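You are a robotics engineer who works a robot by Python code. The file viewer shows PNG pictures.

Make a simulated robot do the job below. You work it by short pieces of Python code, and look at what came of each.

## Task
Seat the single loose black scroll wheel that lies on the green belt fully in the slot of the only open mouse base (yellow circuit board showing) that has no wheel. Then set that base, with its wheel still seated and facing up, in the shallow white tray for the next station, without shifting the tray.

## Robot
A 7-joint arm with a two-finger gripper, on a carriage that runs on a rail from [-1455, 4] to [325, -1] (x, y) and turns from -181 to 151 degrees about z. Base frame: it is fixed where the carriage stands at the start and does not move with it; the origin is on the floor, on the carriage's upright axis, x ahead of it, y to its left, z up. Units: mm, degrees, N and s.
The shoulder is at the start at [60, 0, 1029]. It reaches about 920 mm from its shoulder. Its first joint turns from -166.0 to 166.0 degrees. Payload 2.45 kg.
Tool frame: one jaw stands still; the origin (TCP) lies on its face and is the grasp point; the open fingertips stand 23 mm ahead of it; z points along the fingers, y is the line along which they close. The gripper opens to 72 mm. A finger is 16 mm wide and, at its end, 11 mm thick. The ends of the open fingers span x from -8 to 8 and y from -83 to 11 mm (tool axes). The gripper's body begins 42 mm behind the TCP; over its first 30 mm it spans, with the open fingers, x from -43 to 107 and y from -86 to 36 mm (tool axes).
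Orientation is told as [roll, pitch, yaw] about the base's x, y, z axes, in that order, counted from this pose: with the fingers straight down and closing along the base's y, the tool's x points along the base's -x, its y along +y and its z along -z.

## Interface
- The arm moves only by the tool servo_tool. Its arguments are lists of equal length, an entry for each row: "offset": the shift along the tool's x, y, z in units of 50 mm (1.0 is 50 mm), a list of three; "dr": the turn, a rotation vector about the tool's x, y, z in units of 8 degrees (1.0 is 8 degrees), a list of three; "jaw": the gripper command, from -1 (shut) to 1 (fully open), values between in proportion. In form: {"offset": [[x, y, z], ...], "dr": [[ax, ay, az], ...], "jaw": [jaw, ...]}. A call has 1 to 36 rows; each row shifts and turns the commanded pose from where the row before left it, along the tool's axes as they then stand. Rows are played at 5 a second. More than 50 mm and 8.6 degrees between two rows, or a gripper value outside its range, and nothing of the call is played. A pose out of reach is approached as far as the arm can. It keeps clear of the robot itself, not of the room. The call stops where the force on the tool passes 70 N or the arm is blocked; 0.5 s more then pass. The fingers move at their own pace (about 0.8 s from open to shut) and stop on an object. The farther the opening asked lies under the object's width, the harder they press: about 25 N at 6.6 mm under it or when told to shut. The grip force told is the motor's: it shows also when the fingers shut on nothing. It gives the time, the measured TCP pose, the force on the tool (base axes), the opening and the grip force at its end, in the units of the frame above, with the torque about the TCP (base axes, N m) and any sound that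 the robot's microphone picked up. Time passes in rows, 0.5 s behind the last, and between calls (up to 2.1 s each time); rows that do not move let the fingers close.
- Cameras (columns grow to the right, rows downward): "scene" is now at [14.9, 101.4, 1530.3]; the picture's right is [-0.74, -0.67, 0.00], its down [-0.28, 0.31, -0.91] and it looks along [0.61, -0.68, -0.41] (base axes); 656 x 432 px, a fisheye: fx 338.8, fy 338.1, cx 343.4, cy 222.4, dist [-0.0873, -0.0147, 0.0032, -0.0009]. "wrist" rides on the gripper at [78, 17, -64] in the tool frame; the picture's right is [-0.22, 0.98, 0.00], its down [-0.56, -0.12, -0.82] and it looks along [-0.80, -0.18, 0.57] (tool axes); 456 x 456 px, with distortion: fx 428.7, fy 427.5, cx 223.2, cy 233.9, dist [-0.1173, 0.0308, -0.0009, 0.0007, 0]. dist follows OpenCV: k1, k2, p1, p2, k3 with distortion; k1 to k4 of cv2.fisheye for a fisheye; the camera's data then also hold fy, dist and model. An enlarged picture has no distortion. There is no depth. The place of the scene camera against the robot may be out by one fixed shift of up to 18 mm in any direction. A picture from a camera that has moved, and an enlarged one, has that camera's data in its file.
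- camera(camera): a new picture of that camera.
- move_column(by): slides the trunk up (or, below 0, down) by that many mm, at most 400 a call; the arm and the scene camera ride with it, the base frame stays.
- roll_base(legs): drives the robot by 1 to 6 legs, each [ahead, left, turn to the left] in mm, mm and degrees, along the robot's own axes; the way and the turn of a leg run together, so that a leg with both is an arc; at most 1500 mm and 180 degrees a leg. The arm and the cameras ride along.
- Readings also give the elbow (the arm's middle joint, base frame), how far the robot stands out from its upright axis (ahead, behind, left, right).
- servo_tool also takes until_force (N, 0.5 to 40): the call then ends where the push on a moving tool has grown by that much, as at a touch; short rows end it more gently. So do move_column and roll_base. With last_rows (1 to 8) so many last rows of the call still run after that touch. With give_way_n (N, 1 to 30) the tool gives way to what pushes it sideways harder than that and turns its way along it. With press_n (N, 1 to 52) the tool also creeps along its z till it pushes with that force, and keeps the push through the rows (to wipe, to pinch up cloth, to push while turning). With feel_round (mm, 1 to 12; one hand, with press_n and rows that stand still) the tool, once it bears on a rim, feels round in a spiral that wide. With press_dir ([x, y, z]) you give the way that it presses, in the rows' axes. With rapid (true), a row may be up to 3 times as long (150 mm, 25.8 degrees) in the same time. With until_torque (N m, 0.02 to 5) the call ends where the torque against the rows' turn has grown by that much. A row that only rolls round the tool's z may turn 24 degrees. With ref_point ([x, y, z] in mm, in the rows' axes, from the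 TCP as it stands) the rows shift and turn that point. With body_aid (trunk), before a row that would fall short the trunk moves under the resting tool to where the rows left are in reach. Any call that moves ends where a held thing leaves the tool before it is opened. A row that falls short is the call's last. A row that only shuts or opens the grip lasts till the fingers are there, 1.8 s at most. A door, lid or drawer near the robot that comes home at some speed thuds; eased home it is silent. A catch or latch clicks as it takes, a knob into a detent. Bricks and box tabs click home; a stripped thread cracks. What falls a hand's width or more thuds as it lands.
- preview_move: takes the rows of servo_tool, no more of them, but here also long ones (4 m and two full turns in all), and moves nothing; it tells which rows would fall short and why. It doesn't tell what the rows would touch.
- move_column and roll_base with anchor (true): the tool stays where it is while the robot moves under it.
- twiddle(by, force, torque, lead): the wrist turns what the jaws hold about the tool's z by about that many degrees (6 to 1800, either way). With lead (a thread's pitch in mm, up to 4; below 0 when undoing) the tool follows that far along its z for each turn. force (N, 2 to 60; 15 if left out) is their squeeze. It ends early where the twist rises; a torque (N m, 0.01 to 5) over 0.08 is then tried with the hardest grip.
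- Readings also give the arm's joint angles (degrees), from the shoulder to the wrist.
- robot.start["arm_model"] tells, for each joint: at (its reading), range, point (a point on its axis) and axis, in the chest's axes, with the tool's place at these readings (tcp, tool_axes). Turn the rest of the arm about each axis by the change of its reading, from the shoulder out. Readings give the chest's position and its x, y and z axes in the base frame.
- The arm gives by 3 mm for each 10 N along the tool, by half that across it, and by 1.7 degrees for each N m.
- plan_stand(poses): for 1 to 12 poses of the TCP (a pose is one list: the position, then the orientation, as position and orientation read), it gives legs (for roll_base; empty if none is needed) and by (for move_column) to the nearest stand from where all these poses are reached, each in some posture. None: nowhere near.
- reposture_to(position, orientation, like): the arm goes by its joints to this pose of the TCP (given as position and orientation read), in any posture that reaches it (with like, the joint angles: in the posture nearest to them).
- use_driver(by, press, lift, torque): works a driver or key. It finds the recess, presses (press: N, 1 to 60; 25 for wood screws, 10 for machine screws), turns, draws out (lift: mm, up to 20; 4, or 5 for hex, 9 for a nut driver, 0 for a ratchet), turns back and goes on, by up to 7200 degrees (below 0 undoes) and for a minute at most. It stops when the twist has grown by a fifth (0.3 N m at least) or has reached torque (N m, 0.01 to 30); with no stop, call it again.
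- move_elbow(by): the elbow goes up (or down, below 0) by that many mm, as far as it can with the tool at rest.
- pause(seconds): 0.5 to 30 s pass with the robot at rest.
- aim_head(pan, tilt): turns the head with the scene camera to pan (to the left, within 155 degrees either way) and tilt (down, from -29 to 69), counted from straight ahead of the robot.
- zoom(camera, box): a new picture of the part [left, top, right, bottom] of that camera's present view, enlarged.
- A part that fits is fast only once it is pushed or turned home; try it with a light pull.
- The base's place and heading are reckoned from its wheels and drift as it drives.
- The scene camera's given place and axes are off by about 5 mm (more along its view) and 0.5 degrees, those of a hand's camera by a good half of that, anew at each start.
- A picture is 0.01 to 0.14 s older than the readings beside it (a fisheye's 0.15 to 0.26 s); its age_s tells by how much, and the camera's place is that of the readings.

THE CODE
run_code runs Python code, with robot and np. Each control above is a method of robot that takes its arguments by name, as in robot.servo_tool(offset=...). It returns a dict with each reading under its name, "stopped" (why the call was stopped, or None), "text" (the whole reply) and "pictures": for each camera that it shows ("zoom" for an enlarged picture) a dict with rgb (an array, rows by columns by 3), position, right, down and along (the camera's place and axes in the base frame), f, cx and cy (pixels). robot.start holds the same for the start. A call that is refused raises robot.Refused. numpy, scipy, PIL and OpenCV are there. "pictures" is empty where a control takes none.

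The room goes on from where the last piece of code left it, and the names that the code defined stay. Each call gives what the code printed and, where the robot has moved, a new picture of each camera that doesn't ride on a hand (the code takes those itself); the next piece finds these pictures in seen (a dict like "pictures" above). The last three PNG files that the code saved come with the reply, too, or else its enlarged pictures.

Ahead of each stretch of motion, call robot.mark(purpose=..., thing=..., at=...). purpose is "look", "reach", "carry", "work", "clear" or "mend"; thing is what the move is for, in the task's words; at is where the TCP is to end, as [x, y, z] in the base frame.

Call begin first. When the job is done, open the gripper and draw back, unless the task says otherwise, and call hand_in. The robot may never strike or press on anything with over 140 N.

Request:
begin()

```text
The code runs in /workdir/runs/start0.
t: 0.0
position: [463.1, -25.0, 1014.5]
orientation: [0.0, -0.1, 0.1]
ft_force: [-0.7, -0.1, 0.5]
torque: [0.03, 0.05, 0.01]
finger_gap: 71.8
grip_force: 0.1
joint angles: [0.8, 16.9, -3.4, 119.7, -11.9, 50.6, -18.4]
elbow: [212.7, -4.5, 1407.3]
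trunk travel left (down, up): [-512.0, 78.0]
robot x, y, heading: [-1.7, 1.4, -0.0]
stands out: [535.0, 1666.0, 219.0, 219.0]
chest position: [0.9, -0.6, 1028.4]
chest axes: [[1.0, 0.0, 0.0], [0.0, 1.0, 0.0], [0.0, 0.0, 1.0]]
head pan, tilt: [-48.0, 24.4]
at 0 s; pictures: scene
```

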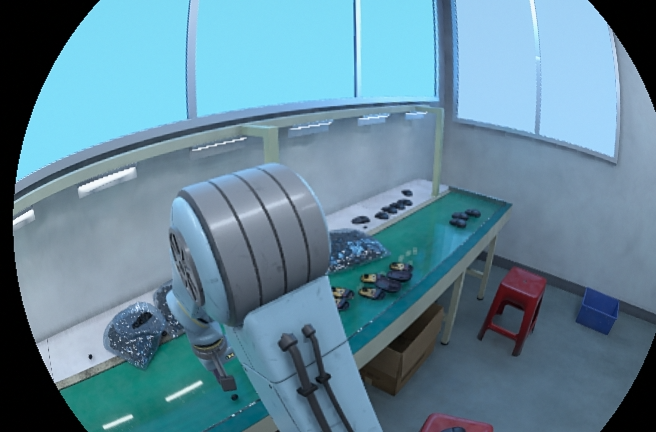

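```python
print(robot.start.keys())
print(robot.start['arm_model'])
from PIL import Image
def save(p,name,scale=1):
    im=Image.fromarray(np.asarray(p['rgb']).astype(np.uint8))
    if scale!=1: im=im.resize((int(im.width*scale),int(im.height*scale)),Image.LANCZOS)
    im.save(name)
s=robot.start['pictures']['scene']
print({k:v for k,v in s.items() if k!='rgb'})
save(s,'s0.png',2)
r=robot.camera(camera='wrist'); w=r['pictures']['wrist']
print(r['text'])
print({k:v for k,v in w.items() if k!='rgb'})
save(w,'w0.png',2)
```

```text
dict_keys(['stopped', 'text', 't', 'position', 'orientation', 'ft_force', 'torque', 'finger_gap', 'grip_force', 'joint angles', 'elbow', 'trunk travel left (down, up)', 'robot x, y, heading', 'stands out', 'chest position', 'chest axes', 'head pan, tilt', 'pictures', 'arm_model'])
{'at': [0.78, 16.9, -3.37, 119.69, -11.86, 50.59, -18.35], 'range': [[-164.0, 164.0], [-84.0, 118.0], [-147.0, 147.0], [2.0, 147.0], [-164.0, 164.0], [-164.0, 164.0], [-172.0, 172.0]], 'point': [[60.0, 0.0, -168.4], [60.0, 0.0, 0.0], [95.4, -0.5, 116.5], [214.5, -4.3, 377.2], [313.3, -12.1, 328.2], [464.3, -25.4, 168.2], [464.3, -25.4, 98.2]], 'axis': [[0.0, 0.0, -1.0], [0.0136, 0.9999, 0.0], [0.2907, -0.0039, 0.9568], [0.0698, 0.9974, -0.0171], [0.6849, -0.0604, -0.7261], [0.2728, 0.822, -0.5], [0.0001, 0.0002, -1.0]], 'slides': [False, False, False, False, False, False, False], 'tcp': [464.3, -25.4, -13.4], 'tool_axes': [[-1.0, 0.0, -0.0001], [0.0, 1.0, 0.0002], [0.0001, 0.0002, -1.0]]}
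{'position': array([  14.9,  101.4, 1530.3]), 'right': array([-0.7429, -0.6694,  0.    ]), 'down': array([-0.2762,  0.3066, -0.9109]), 'along': array([ 0.6097, -0.6767, -0.4127]), 'f': 338.8, 'cx': 343.4, 'cy': 222.4, 'fy': 338.1, 'dist': array([-0.0873, -0.0147,  0.0032, -0.0009]), 'model': 'fisheye', 'age_s': 0.192}
taken
{'position': array([ 385.3,   -7.9, 1080.2]), 'right': array([0.2174, 0.976 , 0.0012]), 'down': array([ 0.5581, -0.1253,  0.8202]), 'along': array([ 0.8008, -0.1777, -0.572 ]), 'f': 428.7, 'cx': 223.2, 'cy': 233.9, 'fy': 427.5, 'dist': array([-0.1173,  0.0308, -0.0009,  0.0007,  0.    ]), 'model': 'radial', 'age_s': 0.026}
at 0 s; pictures: s0.png, w0.png
```

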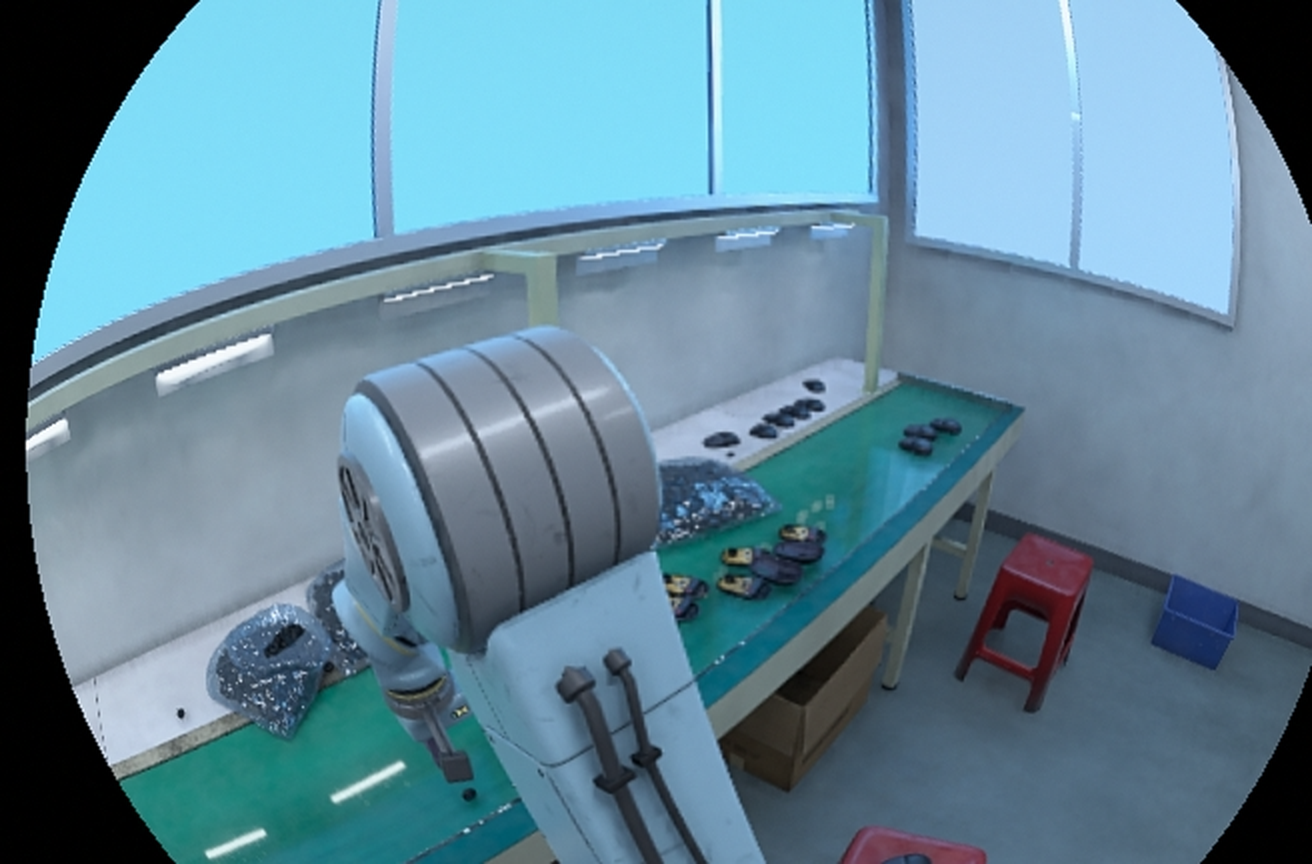

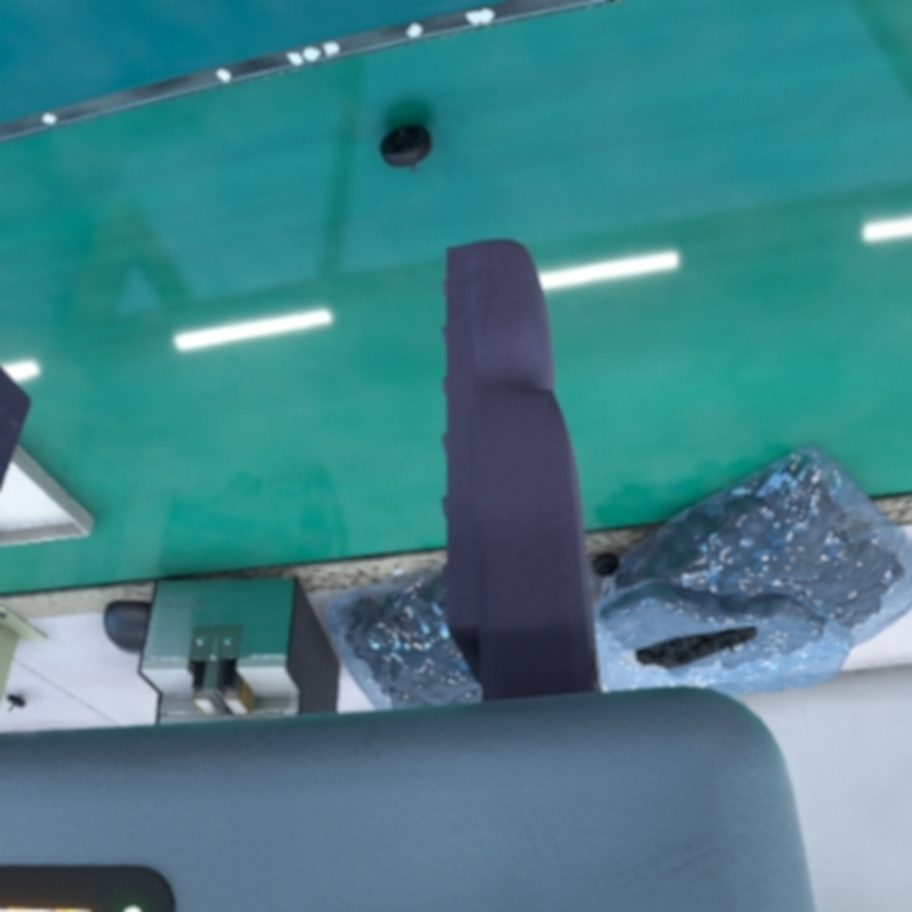

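```python
import cv2
def ray(p,u,v):
    K=np.array([[p['f'],0,p['cx']],[0,p.get('fy',p['f']),p['cy']],[0,0,1.]])
    pt=np.array([[[u,v]]],float)
    m=p.get('model')
    if m=='fisheye': x,y=cv2.fisheye.undistortPoints(pt,K,np.array(p['dist'],float))[0,0]
    elif p.get('dist') is not None and np.any(p['dist']): x,y=cv2.undistortPoints(pt,K,np.array(p['dist'],float))[0,0]
    else: x,y=(u-p['cx'])/p['f'],(v-p['cy'])/p.get('fy',p['f'])
    d=x*np.array(p['right'])+y*np.array(p['down'])+np.array(p['along'])
    return np.array(p['position'],float),d/np.linalg.norm(d)
def onz(p,u,v,z):
    o,d=ray(p,u,v); return o+d*(z-o[2])/d[2]
def tri(rays):
    A=np.zeros((3,3));b=np.zeros(3)
    for o,d in rays:
        M=np.eye(3)-np.outer(d,d);A+=M;b+=M@o
    X=np.linalg.solve(A,b)
    return X,[np.linalg.norm(np.cross(X-o,d)) for o,d in rays]
def proj(p,X):
    X=np.atleast_2d(np.array(X,float))-np.array(p['position'])
    c=np.stack([X@np.array(p['right']),X@np.array(p['down']),X@np.array(p['along'])],1)
    K=np.array([[p['f'],0,p['cx']],[0,p.get('fy',p['f']),p['cy']],[0,0,1.]])
    if p.get('model')=='fisheye': uv=cv2.fisheye.projectPoints(c[None],np.zeros(3),np.zeros(3),K,np.array(p['dist'],float))[0][0]
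    else: uv=cv2.projectPoints(c,np.zeros(3),np.zeros(3),K,np.array(p['dist'],float) if p.get('dist') is not None else None)[0][:,0]
    return uv
def zoom(cam,box,name=None,scale=1):
    p=robot.zoom(camera=cam,box=[int(x) for x in box])['pictures']['zoom']
    if name: save(p,name,scale)
    return p
print(tri([ray(s,235,397),ray(w,203,73)]))
z1=zoom('wrist',[165,35,241,111],'z1.png'); print(z1['rgb'].shape,{k:v for k,v in z1.items() if k!='rgb'})
z2=zoom('scene',[190,335,290,425],'z2.png')
z3=zoom('scene',[320,240,430,330],'z3.png')
```

```text
(array([628.27793963, -87.40181661, 704.20452048]), [np.float64(4.910842116171907), np.float64(4.910842116171999)])
(456, 456, 3) {'position': array([ 385.3,   -7.9, 1080.2]), 'right': array([0.2174, 0.976 , 0.0012]), 'down': array([ 0.5581, -0.1253,  0.8202]), 'along': array([ 0.8008, -0.1777, -0.572 ]), 'f': 2429.4, 'cx': 345.9, 'cy': 1160.5, 'age_s': 0.026}
at 0 s; pictures: z1.png, z2.png, z3.png
```

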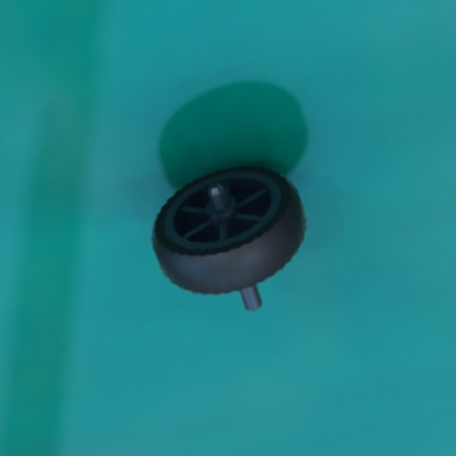

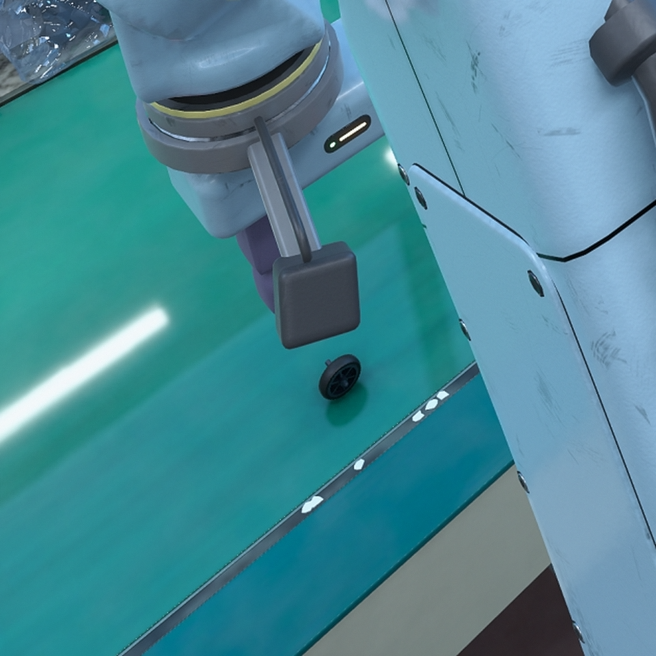

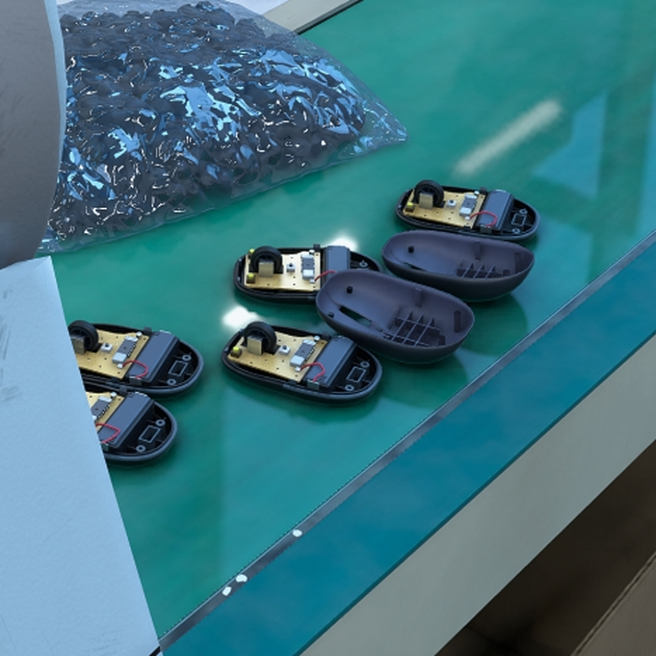

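```python
za=zoom('scene',[355,278,389,304],'z1.png');print(za['f'],za['rgb'].shape)
zb=zoom('scene',[325,280,359,314],'z2.png')
zc=zoom('scene',[215,340,249,374],'z3.png')
```

```text
2447.2 (656, 656, 3)
at 0 s; pictures: z1.png, z2.png, z3.png
```

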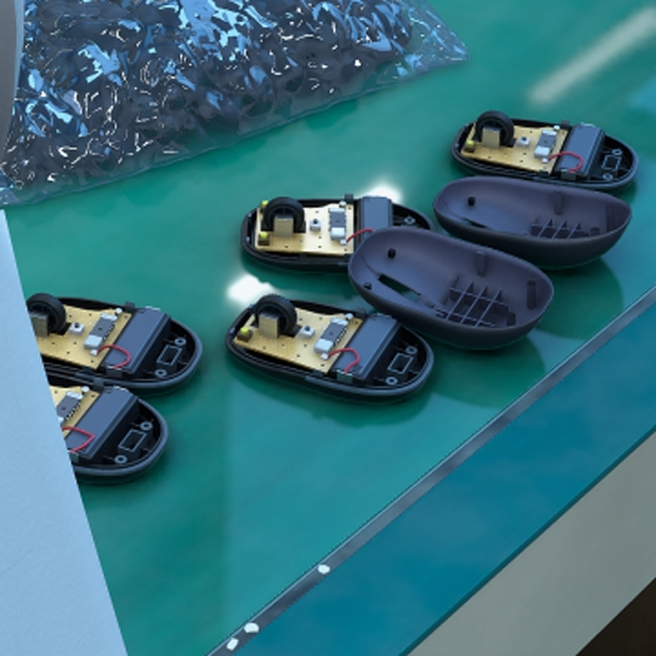

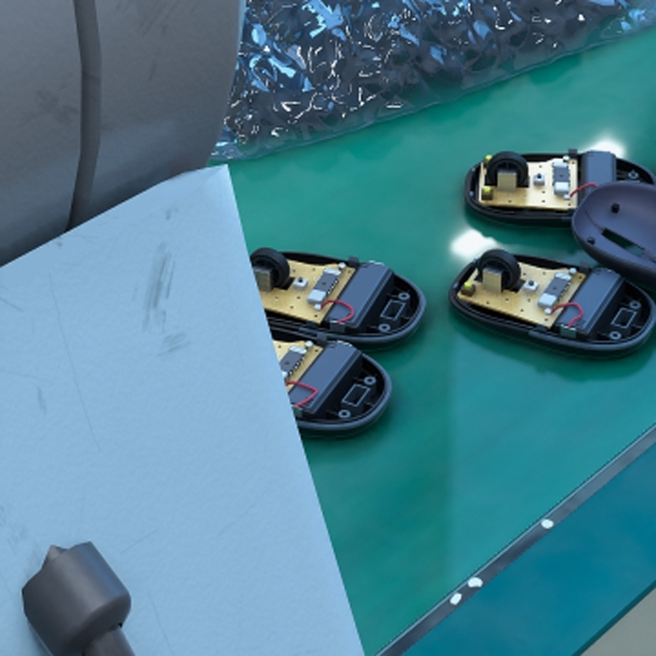

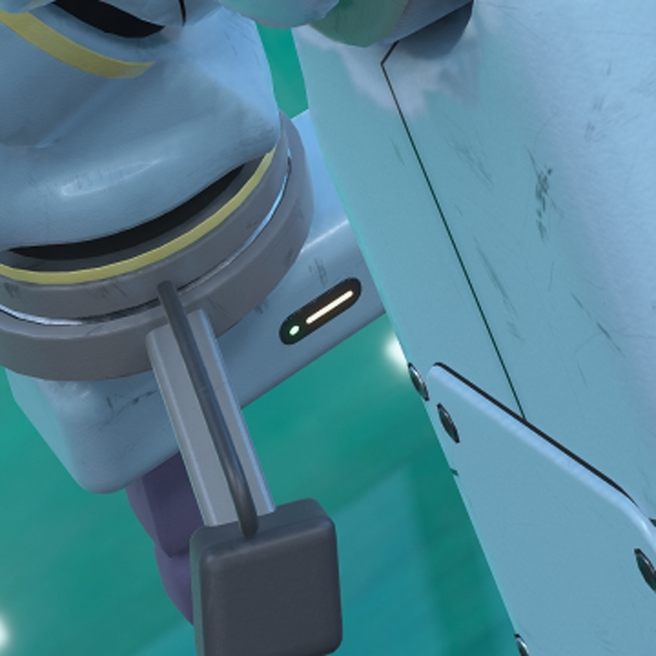

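```python
print(tri([ray(s,145,369),ray(w,404,224)]))
print(tri([ray(s,164,333),ray(w,302.5,282)]))
print(tri([ray(z2,340,377),ray(z1,229,230)]))
for z in (720,750,780):
    print(z,'wheel',onz(z1,229,230,z+12).round(1),'axle',onz(z1,215,189,z+12).round(1),onz(z1,254,307,z+12).round(1),'tray',onz(w,46,265,z).round(),onz(w,10,224,z).round(),onz(w,0,272,z).round())
    print(' edge',onz(w,0,66,z).round(),onz(w,280,2,z).round(), onz(z2,130,650,z).round(),onz(z2,475,370,z).round())
    print(' bases',onz(za,228,340,z+8).round(),onz(za,432,370,z+8).round(),onz(za,165,440,z+8).round(),onz(za,200,360,z+8).round())
zt=zoom('wrist',[0,200,100,300],'z1.png')
```

```text
(array([850.97763192, 121.83095473, 767.79852412]), [np.float64(0.24769132420626871), np.float64(0.24769132420612744)])
(array([970.12327812, -17.17272383, 771.90787264]), [np.float64(2.8537898704535367), np.float64(2.853789870453616)])
(array([638.18315818, -90.0237246 , 688.9338656 ]), [np.float64(4.445254925364248), np.float64(4.445254925364195)])
720 wheel [611.8 -77.3 732. ] axle [604.2 -77.6 732. ] [626.8 -77.  732. ] tray [ 914. -430.  720.] [ 797. -419.  720.] [ 918. -526.  720.]
 edge [ 564. -269.  720.] [566.   1. 720.] [562.  54. 720.] [ 558. -143.  720.]
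 bases [ 698. -748.  728.] [ 601. -801.  728.] [ 669. -662.  728.] [ 698. -725.  728.]
750 wheel [592.3 -71.3 762. ] axle [585.4 -71.6 762. ] [606. -71. 762.] tray [ 870. -395.  750.] [ 762. -384.  750.] [ 874. -483.  750.]
 edge [ 549. -247.  750.] [551.   1. 750.] [542.  56. 750.] [ 538. -134.  750.]
 bases [ 673. -717.  758.] [ 579. -767.  758.] [ 644. -634.  758.] [ 673. -694.  758.]
780 wheel [572.8 -65.4 792. ] axle [566.5 -65.6 792. ] [585.2 -65.1 792. ] tray [ 826. -360.  780.] [ 728. -350.  780.] [ 830. -440.  780.]
 edge [ 534. -226.  780.] [536.  -0. 780.] [522.  57. 780.] [ 518. -125.  780.]
 bases [ 647. -685.  788.] [ 557. -733.  788.] [ 620. -605.  788.] [ 647. -663.  788.]
at 0 s; pictures: z1.png
```

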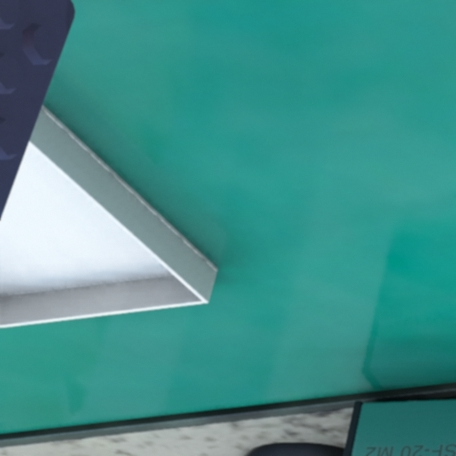

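```python
from scipy.spatial.transform import Rotation as Rot, Slerp
R0=np.diag([-1.,1,-1])
def Rof(o): return Rot.from_euler('xyz',o,degrees=True).as_matrix()@R0
def oof(R): return Rot.from_matrix(R@R0).as_euler('xyz',degrees=True)
last=robot.start; jaw_now=1.0
def jw(mm): return float(np.clip(mm/36-1,-1,1))
def rows_from(poses,p0=None,Rs=None):
    p=np.array(last['position'],float) if p0 is None else np.array(p0,float)
    R=Rof(last['orientation']) if Rs is None else Rs
    off=[];dr=[]
    for q,Q in poses:
        off.append((R.T@(np.array(q)-p)/50).tolist())
        dr.append((Rot.from_matrix(R.T@Q).as_rotvec(degrees=True)/8).tolist())
        p=np.array(q,float);R=Q
    return off,dr
def line(p1,o1,n=None,vmax=35,wmax=7):
    p0=np.array(last['position'],float);Ra=Rof(last['orientation']);Rb=Rof(o1);p1=np.array(p1,float)
    ang=np.degrees(Rot.from_matrix(Ra.T@Rb).magnitude())
    if n is None: n=int(max(2,np.ceil(1.5*max(np.linalg.norm(p1-p0)/vmax,ang/wmax))))
    sl=Slerp([0,1],Rot.from_matrix([Ra,Rb]))
    t=np.arange(1,n+1)/n; u=np.clip(3*t**2-2*t**3,0,1)
    return [(p0+(p1-p0)*a,sl(a).as_matrix()) for a in u]
def show(r):
    print({k:r.get(k) for k in ['stopped','t','position','orientation','ft_force','torque','finger_gap','grip_force','joint angles','elbow']})
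def play(poses,jaw=None,**kw):
    global last,jaw_now
    off,dr=rows_from(poses);n=len(off)
    if jaw is None: j=[jaw_now]*n
    elif np.isscalar(jaw): j=[float(jaw)]*n
    else: j=[float(x) for x in jaw]
    r=robot.servo_tool(offset=off,dr=dr,jaw=j,**kw);last=r;jaw_now=j[-1];show(r);return r
def prev(poses):
    off,dr=rows_from(poses);print(robot.preview_move(offset=off,dr=dr,jaw=[jaw_now]*len(off))['text'])
P=line([550,-57,885],[0,0,0])
prev(P)
robot.mark(purpose='reach',thing='loose black scroll wheel',at=[550,-57,885])
r=play(P)
print(r['text'])
w1=robot.camera(camera='wrist')['pictures']['wrist'];save(w1,'w1.png',2)
s1=robot.camera(camera='scene')['pictures']['scene'];save(s1,'s1.png',2)
```

```text
every row is in reach
{'stopped': None, 't': 1.8, 'position': [551.3, -57.8, 886.9], 'orientation': [0.1, 0.0, 0.1], 'ft_force': [0.2, 0.4, 0.0], 'torque': [0.02, 0.01, -0.01], 'finger_gap': 71.8, 'grip_force': 0.1, 'joint angles': [5.0, 39.2, -2.4, 107.9, -7.0, 38.3, -19.1], 'elbow': [347.6, -29.0, 1319.8]}
t: 1.8
position: [551.3, -57.8, 886.9]
orientation: [0.1, 0.0, 0.1]
ft_force: [0.2, 0.4, 0.0]
torque: [0.02, 0.01, -0.01]
finger_gap: 71.8
grip_force: 0.1
joint angles: [5.0, 39.2, -2.4, 107.9, -7.0, 38.3, -19.1]
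elbow: [347.6, -29.0, 1319.8]
joints allow a turn about the tool's z of: [310.0, -190.0]
trunk travel left (down, up): [-512.0, 78.0]
robot x, y, heading: [-1.7, 1.4, -0.0]
stands out: [607.0, 1666.0, 219.0, 219.0]
chest position: [0.9, -0.6, 1028.4]
chest axes: [[1.0, 0.0, -0.0001], [0.0, 1.0, 0.0], [0.0001, 0.0, 1.0]]
head pan, tilt: [-48.0, 24.4]
at 2 s; pictures: scene, w1.png, s1.png
```

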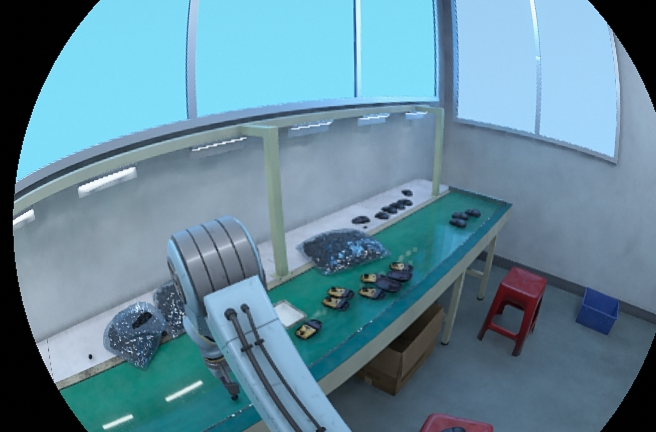

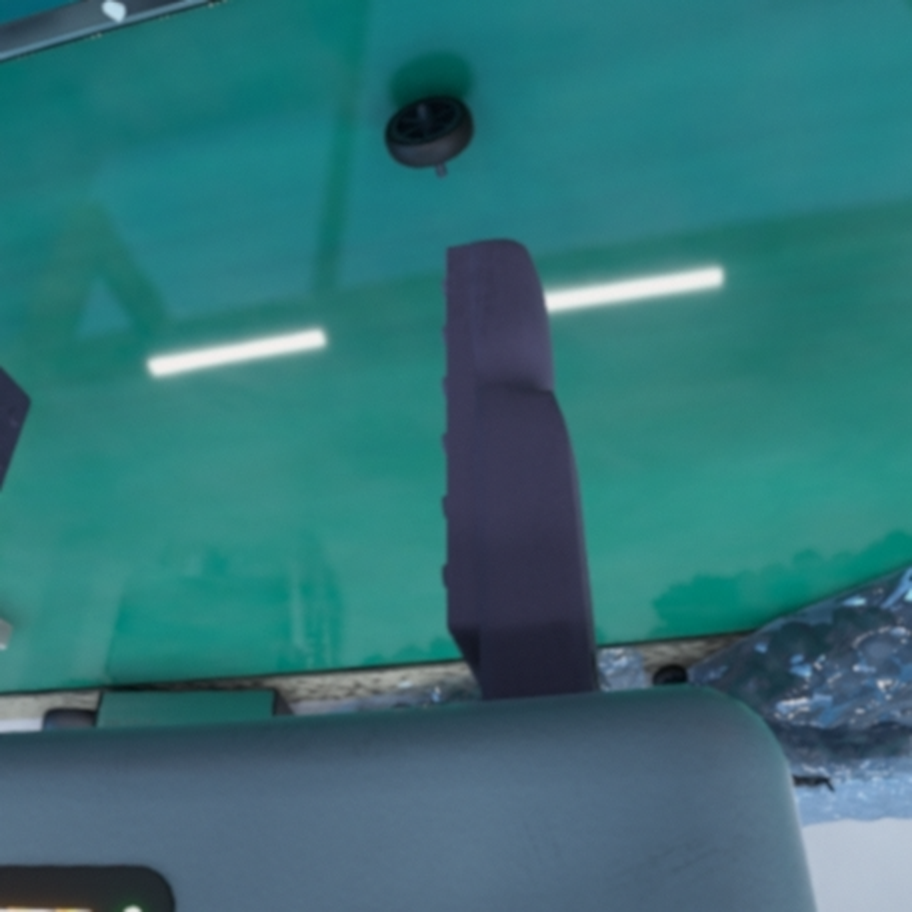

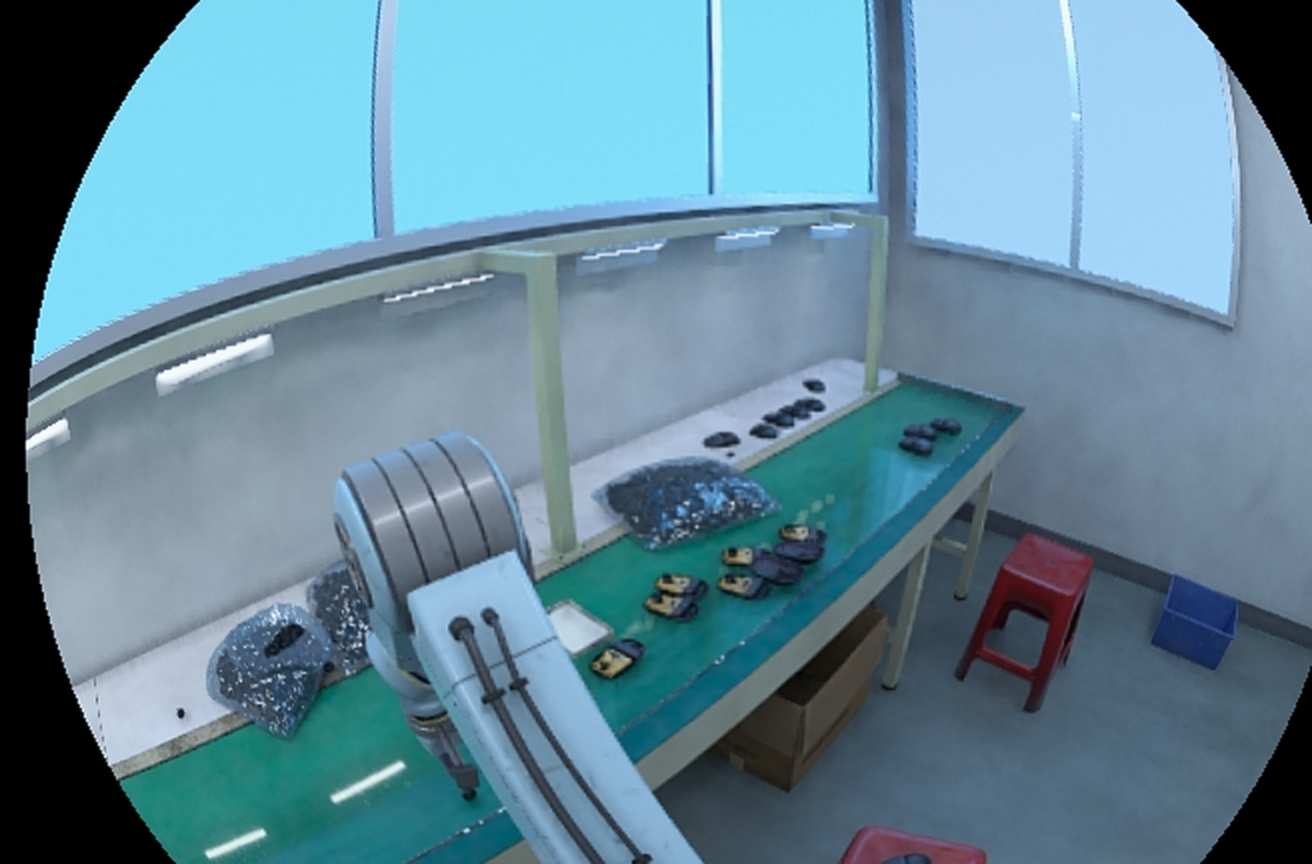

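```python
zs1=zoom('scene',[290,310,326,346],'z1.png',2)
zs2=zoom('scene',[320,280,356,316],'z2.png',1)
zw1=zoom('wrist',[177,28,253,104],'z3.png',2)
```

```text
at 2 s; pictures: z1.png, z2.png, z3.png
```

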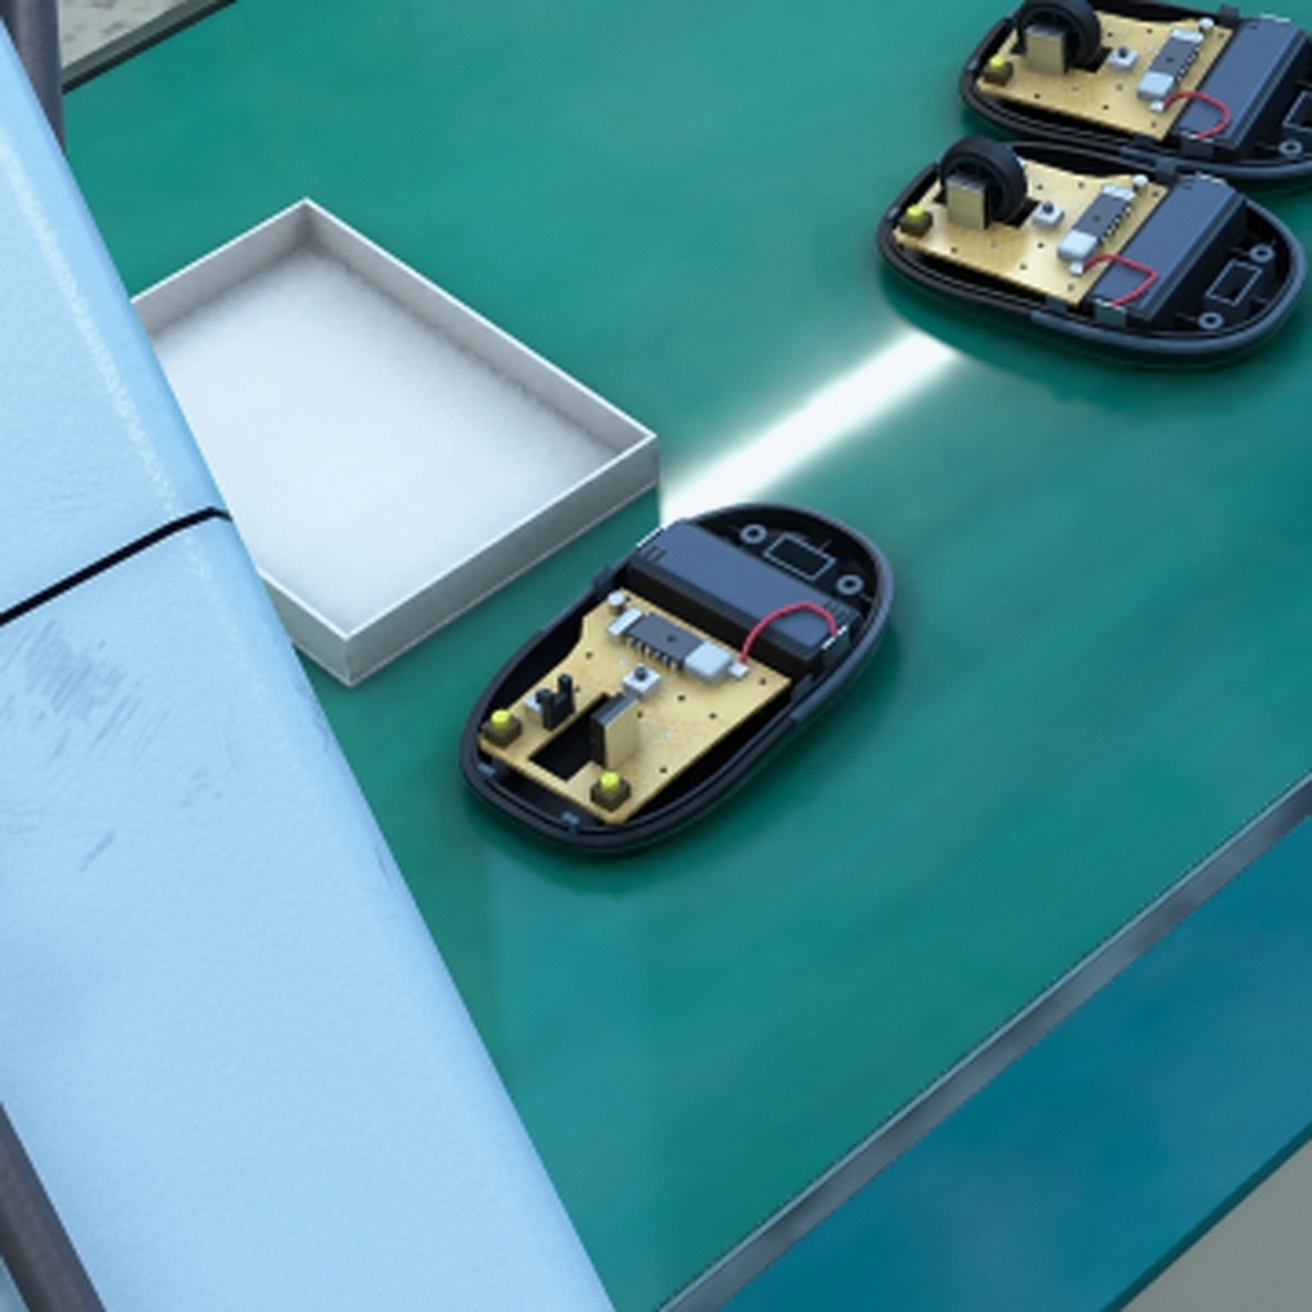

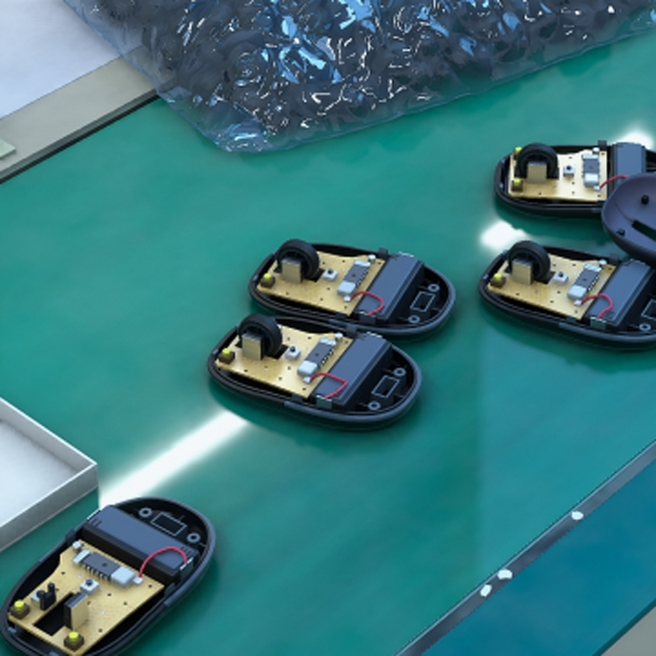

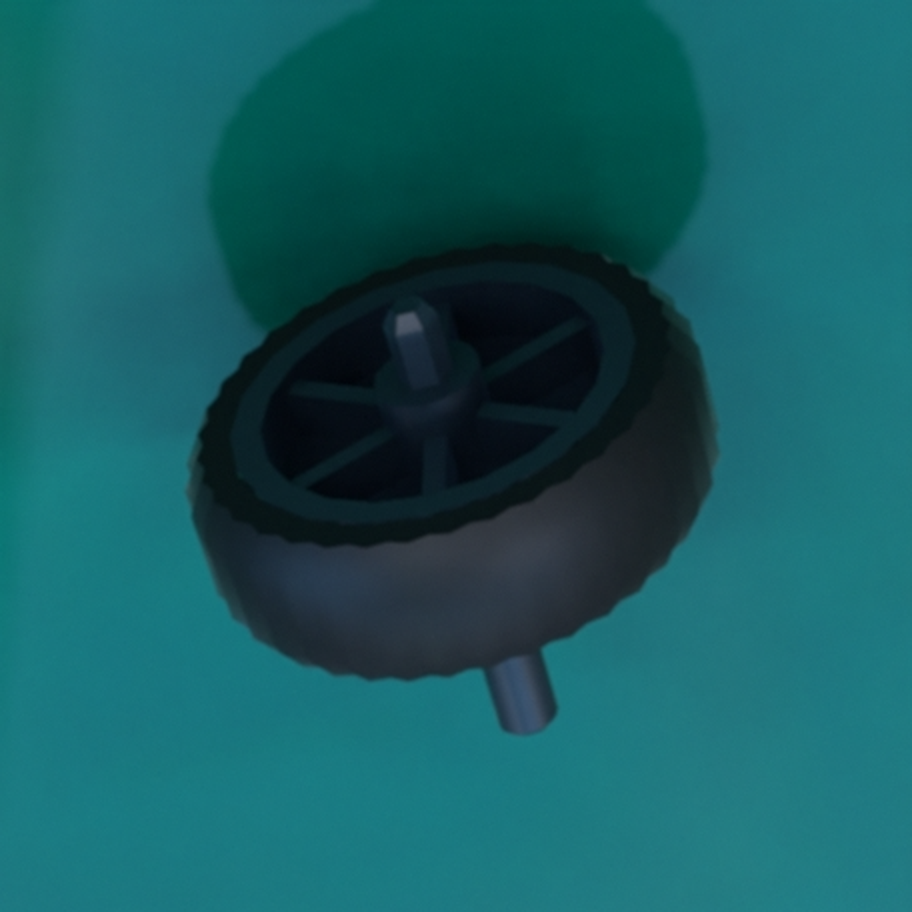

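```python
from scipy.optimize import least_squares
from scipy.spatial import ConvexHull
def sil(p,thr=None,k=25):
    a=p['rgb'].astype(float)
    g=cv2.GaussianBlur(a[...,1]-a[...,0],(0,0),0.8)
    m=(g<(45 if thr is None else thr)).astype(np.uint8)
    m=cv2.morphologyEx(m,cv2.MORPH_CLOSE,np.ones((5,5),np.uint8))
    m=cv2.morphologyEx(m,cv2.MORPH_OPEN,cv2.getStructuringElement(cv2.MORPH_ELLIPSE,(k,k)))
    c=max(cv2.findContours(m,cv2.RETR_EXTERNAL,cv2.CHAIN_APPROX_NONE)[0],key=cv2.contourArea)[:,0].astype(float)
    return c
for p in (z1,zw1):
    a=p['rgb'].astype(int); print((a[...,1]-a[...,0])[::30,228])
c0=sil(z1,55,45);c1=sil(zw1,45,75)
def wheelpts(c,yaw,R,W,cr,tilt=0):
    ax=np.array([np.cos(np.radians(yaw))*np.cos(np.radians(tilt)),np.sin(np.radians(yaw))*np.cos(np.radians(tilt)),np.sin(np.radians(tilt))])
    e1=np.cross([0,0,1],ax);e1/=np.linalg.norm(e1);e2=np.cross(ax,e1)
    t=np.linspace(0,2*np.pi,120,endpoint=False)
    return np.concatenate([np.array(c)+ax*W/2*a+(R-cr*a*a)*(np.outer(np.cos(t),e1)+np.outer(np.sin(t),e2)) for a in np.linspace(-1,1,7)])
def sd(uv,c):
    h=ConvexHull(uv).equations
    return (c@h[:,:2].T+h[:,2]).max(1)
def res(x):
    X=wheelpts(x[:3],*x[3:7])
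    return np.concatenate([sd(proj(z1,X),c0)+.5,sd(proj(zw1,X),c1)+.5])
f=least_squares(res,[592,-71,762,0,12,7,0.5],loss='soft_l1');print(f.x.round(2),np.abs(f.fun).mean())
for zc_ in (755,762,770):
  for p,c in ((z1,c0),(zw1,c1)):
    g=least_squares(lambda x:sd(proj(p,wheelpts([x[0],x[1],zc_],*x[2:6])),c)+.5,[592,-71,0,12,7,.5],loss='soft_l1');print(zc_,g.x.round(2),np.abs(g.fun).mean().round(2))
print(onz(zw1,203,153,f.x[2]).round(1),onz(zw1,264,357,f.x[2]).round(1))
print(tri([ray(w,302.5,282),ray(w1,335,338)]))
for z in (750,):
    print('tray top',[onz(zs1,u/2,v/2,z+18).round() for u,v in [(307,199),(656,435),(348,640)]],'bot',[onz(zs1,u/2,v/2,z).round() for u,v in [(658,484),(351,686)]])
    print('base',[onz(zs1,u/2,v/2,z+8).round() for u,v in [(520,815),(830,520),(548,768),(612,698)]])
```

```text
[117 116 109 110  97  79  13  15  23  13 108 113 113 101 102 106]
[90 83 77 68 43  8 19  9  8  6 12 10 93 96 97 93]
[599.71 -72.42 752.07   2.97  12.1    7.74   1.3 ] 3.47191924106663
755 [596.45 -72.66   4.02  11.76   7.41   1.1 ] 0.76
755 [597.95 -71.87   3.55  11.94   7.49   1.22] 1.29
762 [591.9  -71.26   4.02  11.5    7.25   1.08] 0.76
762 [593.53 -70.72   3.55  11.52   7.22   1.17] 1.29
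770 [586.71 -69.67   4.02  11.21   7.07   1.05] 0.76
770 [588.49 -69.4    3.55  11.03   6.91   1.12] 1.29
[592.3 -72.6 752.1] [614.  -72.  752.1]
(array([993.66057894, -14.33662506, 757.74645183]), [np.float64(0.6030916947079524), np.float64(0.6030916947079998)])
tray top [array([ 840., -484.,  768.]), array([ 711., -483.,  768.]), array([ 711., -392.,  768.])] bot [array([ 714., -485.,  750.]), array([ 716., -395.,  750.])]
base [array([ 652., -390.,  758.]), array([ 669., -498.,  758.]), array([ 658., -403.,  758.]), array([ 663., -426.,  758.])]
at 2 s; pictures: none, as the robot has not moved
```

```python
def avgzoom(cam,box,n=4):
    ps=[zoom(cam,box) for i in range(n)]
    p=dict(ps[0]);p['rgb']=np.mean([q['rgb'].astype(float) for q in ps],0);return p
def crop(p,box,name,sc=6,gam=0.7,grid=20):
    a=np.asarray(p['rgb']).astype(float)[box[1]:box[3],box[0]:box[2]]
    a=(255*(a/255)**gam).astype(np.uint8)
    a=cv2.resize(a,None,fx=sc,fy=sc,interpolation=cv2.INTER_CUBIC)
    if grid:
        for u in range(-(-box[0]//grid)*grid,box[2],grid):
            x=int((u-box[0]+.5)*sc);cv2.line(a,(x,0),(x,8),(255,0,0),1);cv2.putText(a,str(u),(x+2,20),0,.4,(255,0,0),1)
        for v in range(-(-box[1]//grid)*grid,box[3],grid):
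            y=int((v-box[1]+.5)*sc);cv2.line(a,(0,y),(8,y),(255,0,0),1);cv2.putText(a,str(v),(10,y+4),0,.4,(255,0,0),1)
    Image.fromarray(a).save(name)
A1=avgzoom('scene',[290,310,326,346]);A2=avgzoom('scene',[320,280,356,316])
crop(A1,[220,240,460,440],'z1.png',5)
crop(A2,[200,230,460,440],'z2.png',5)
crop(A2,[470,130,656,360],'z3.png',5)
```

```text
at 2 s; pictures: z1.png, z2.png, z3.png
```

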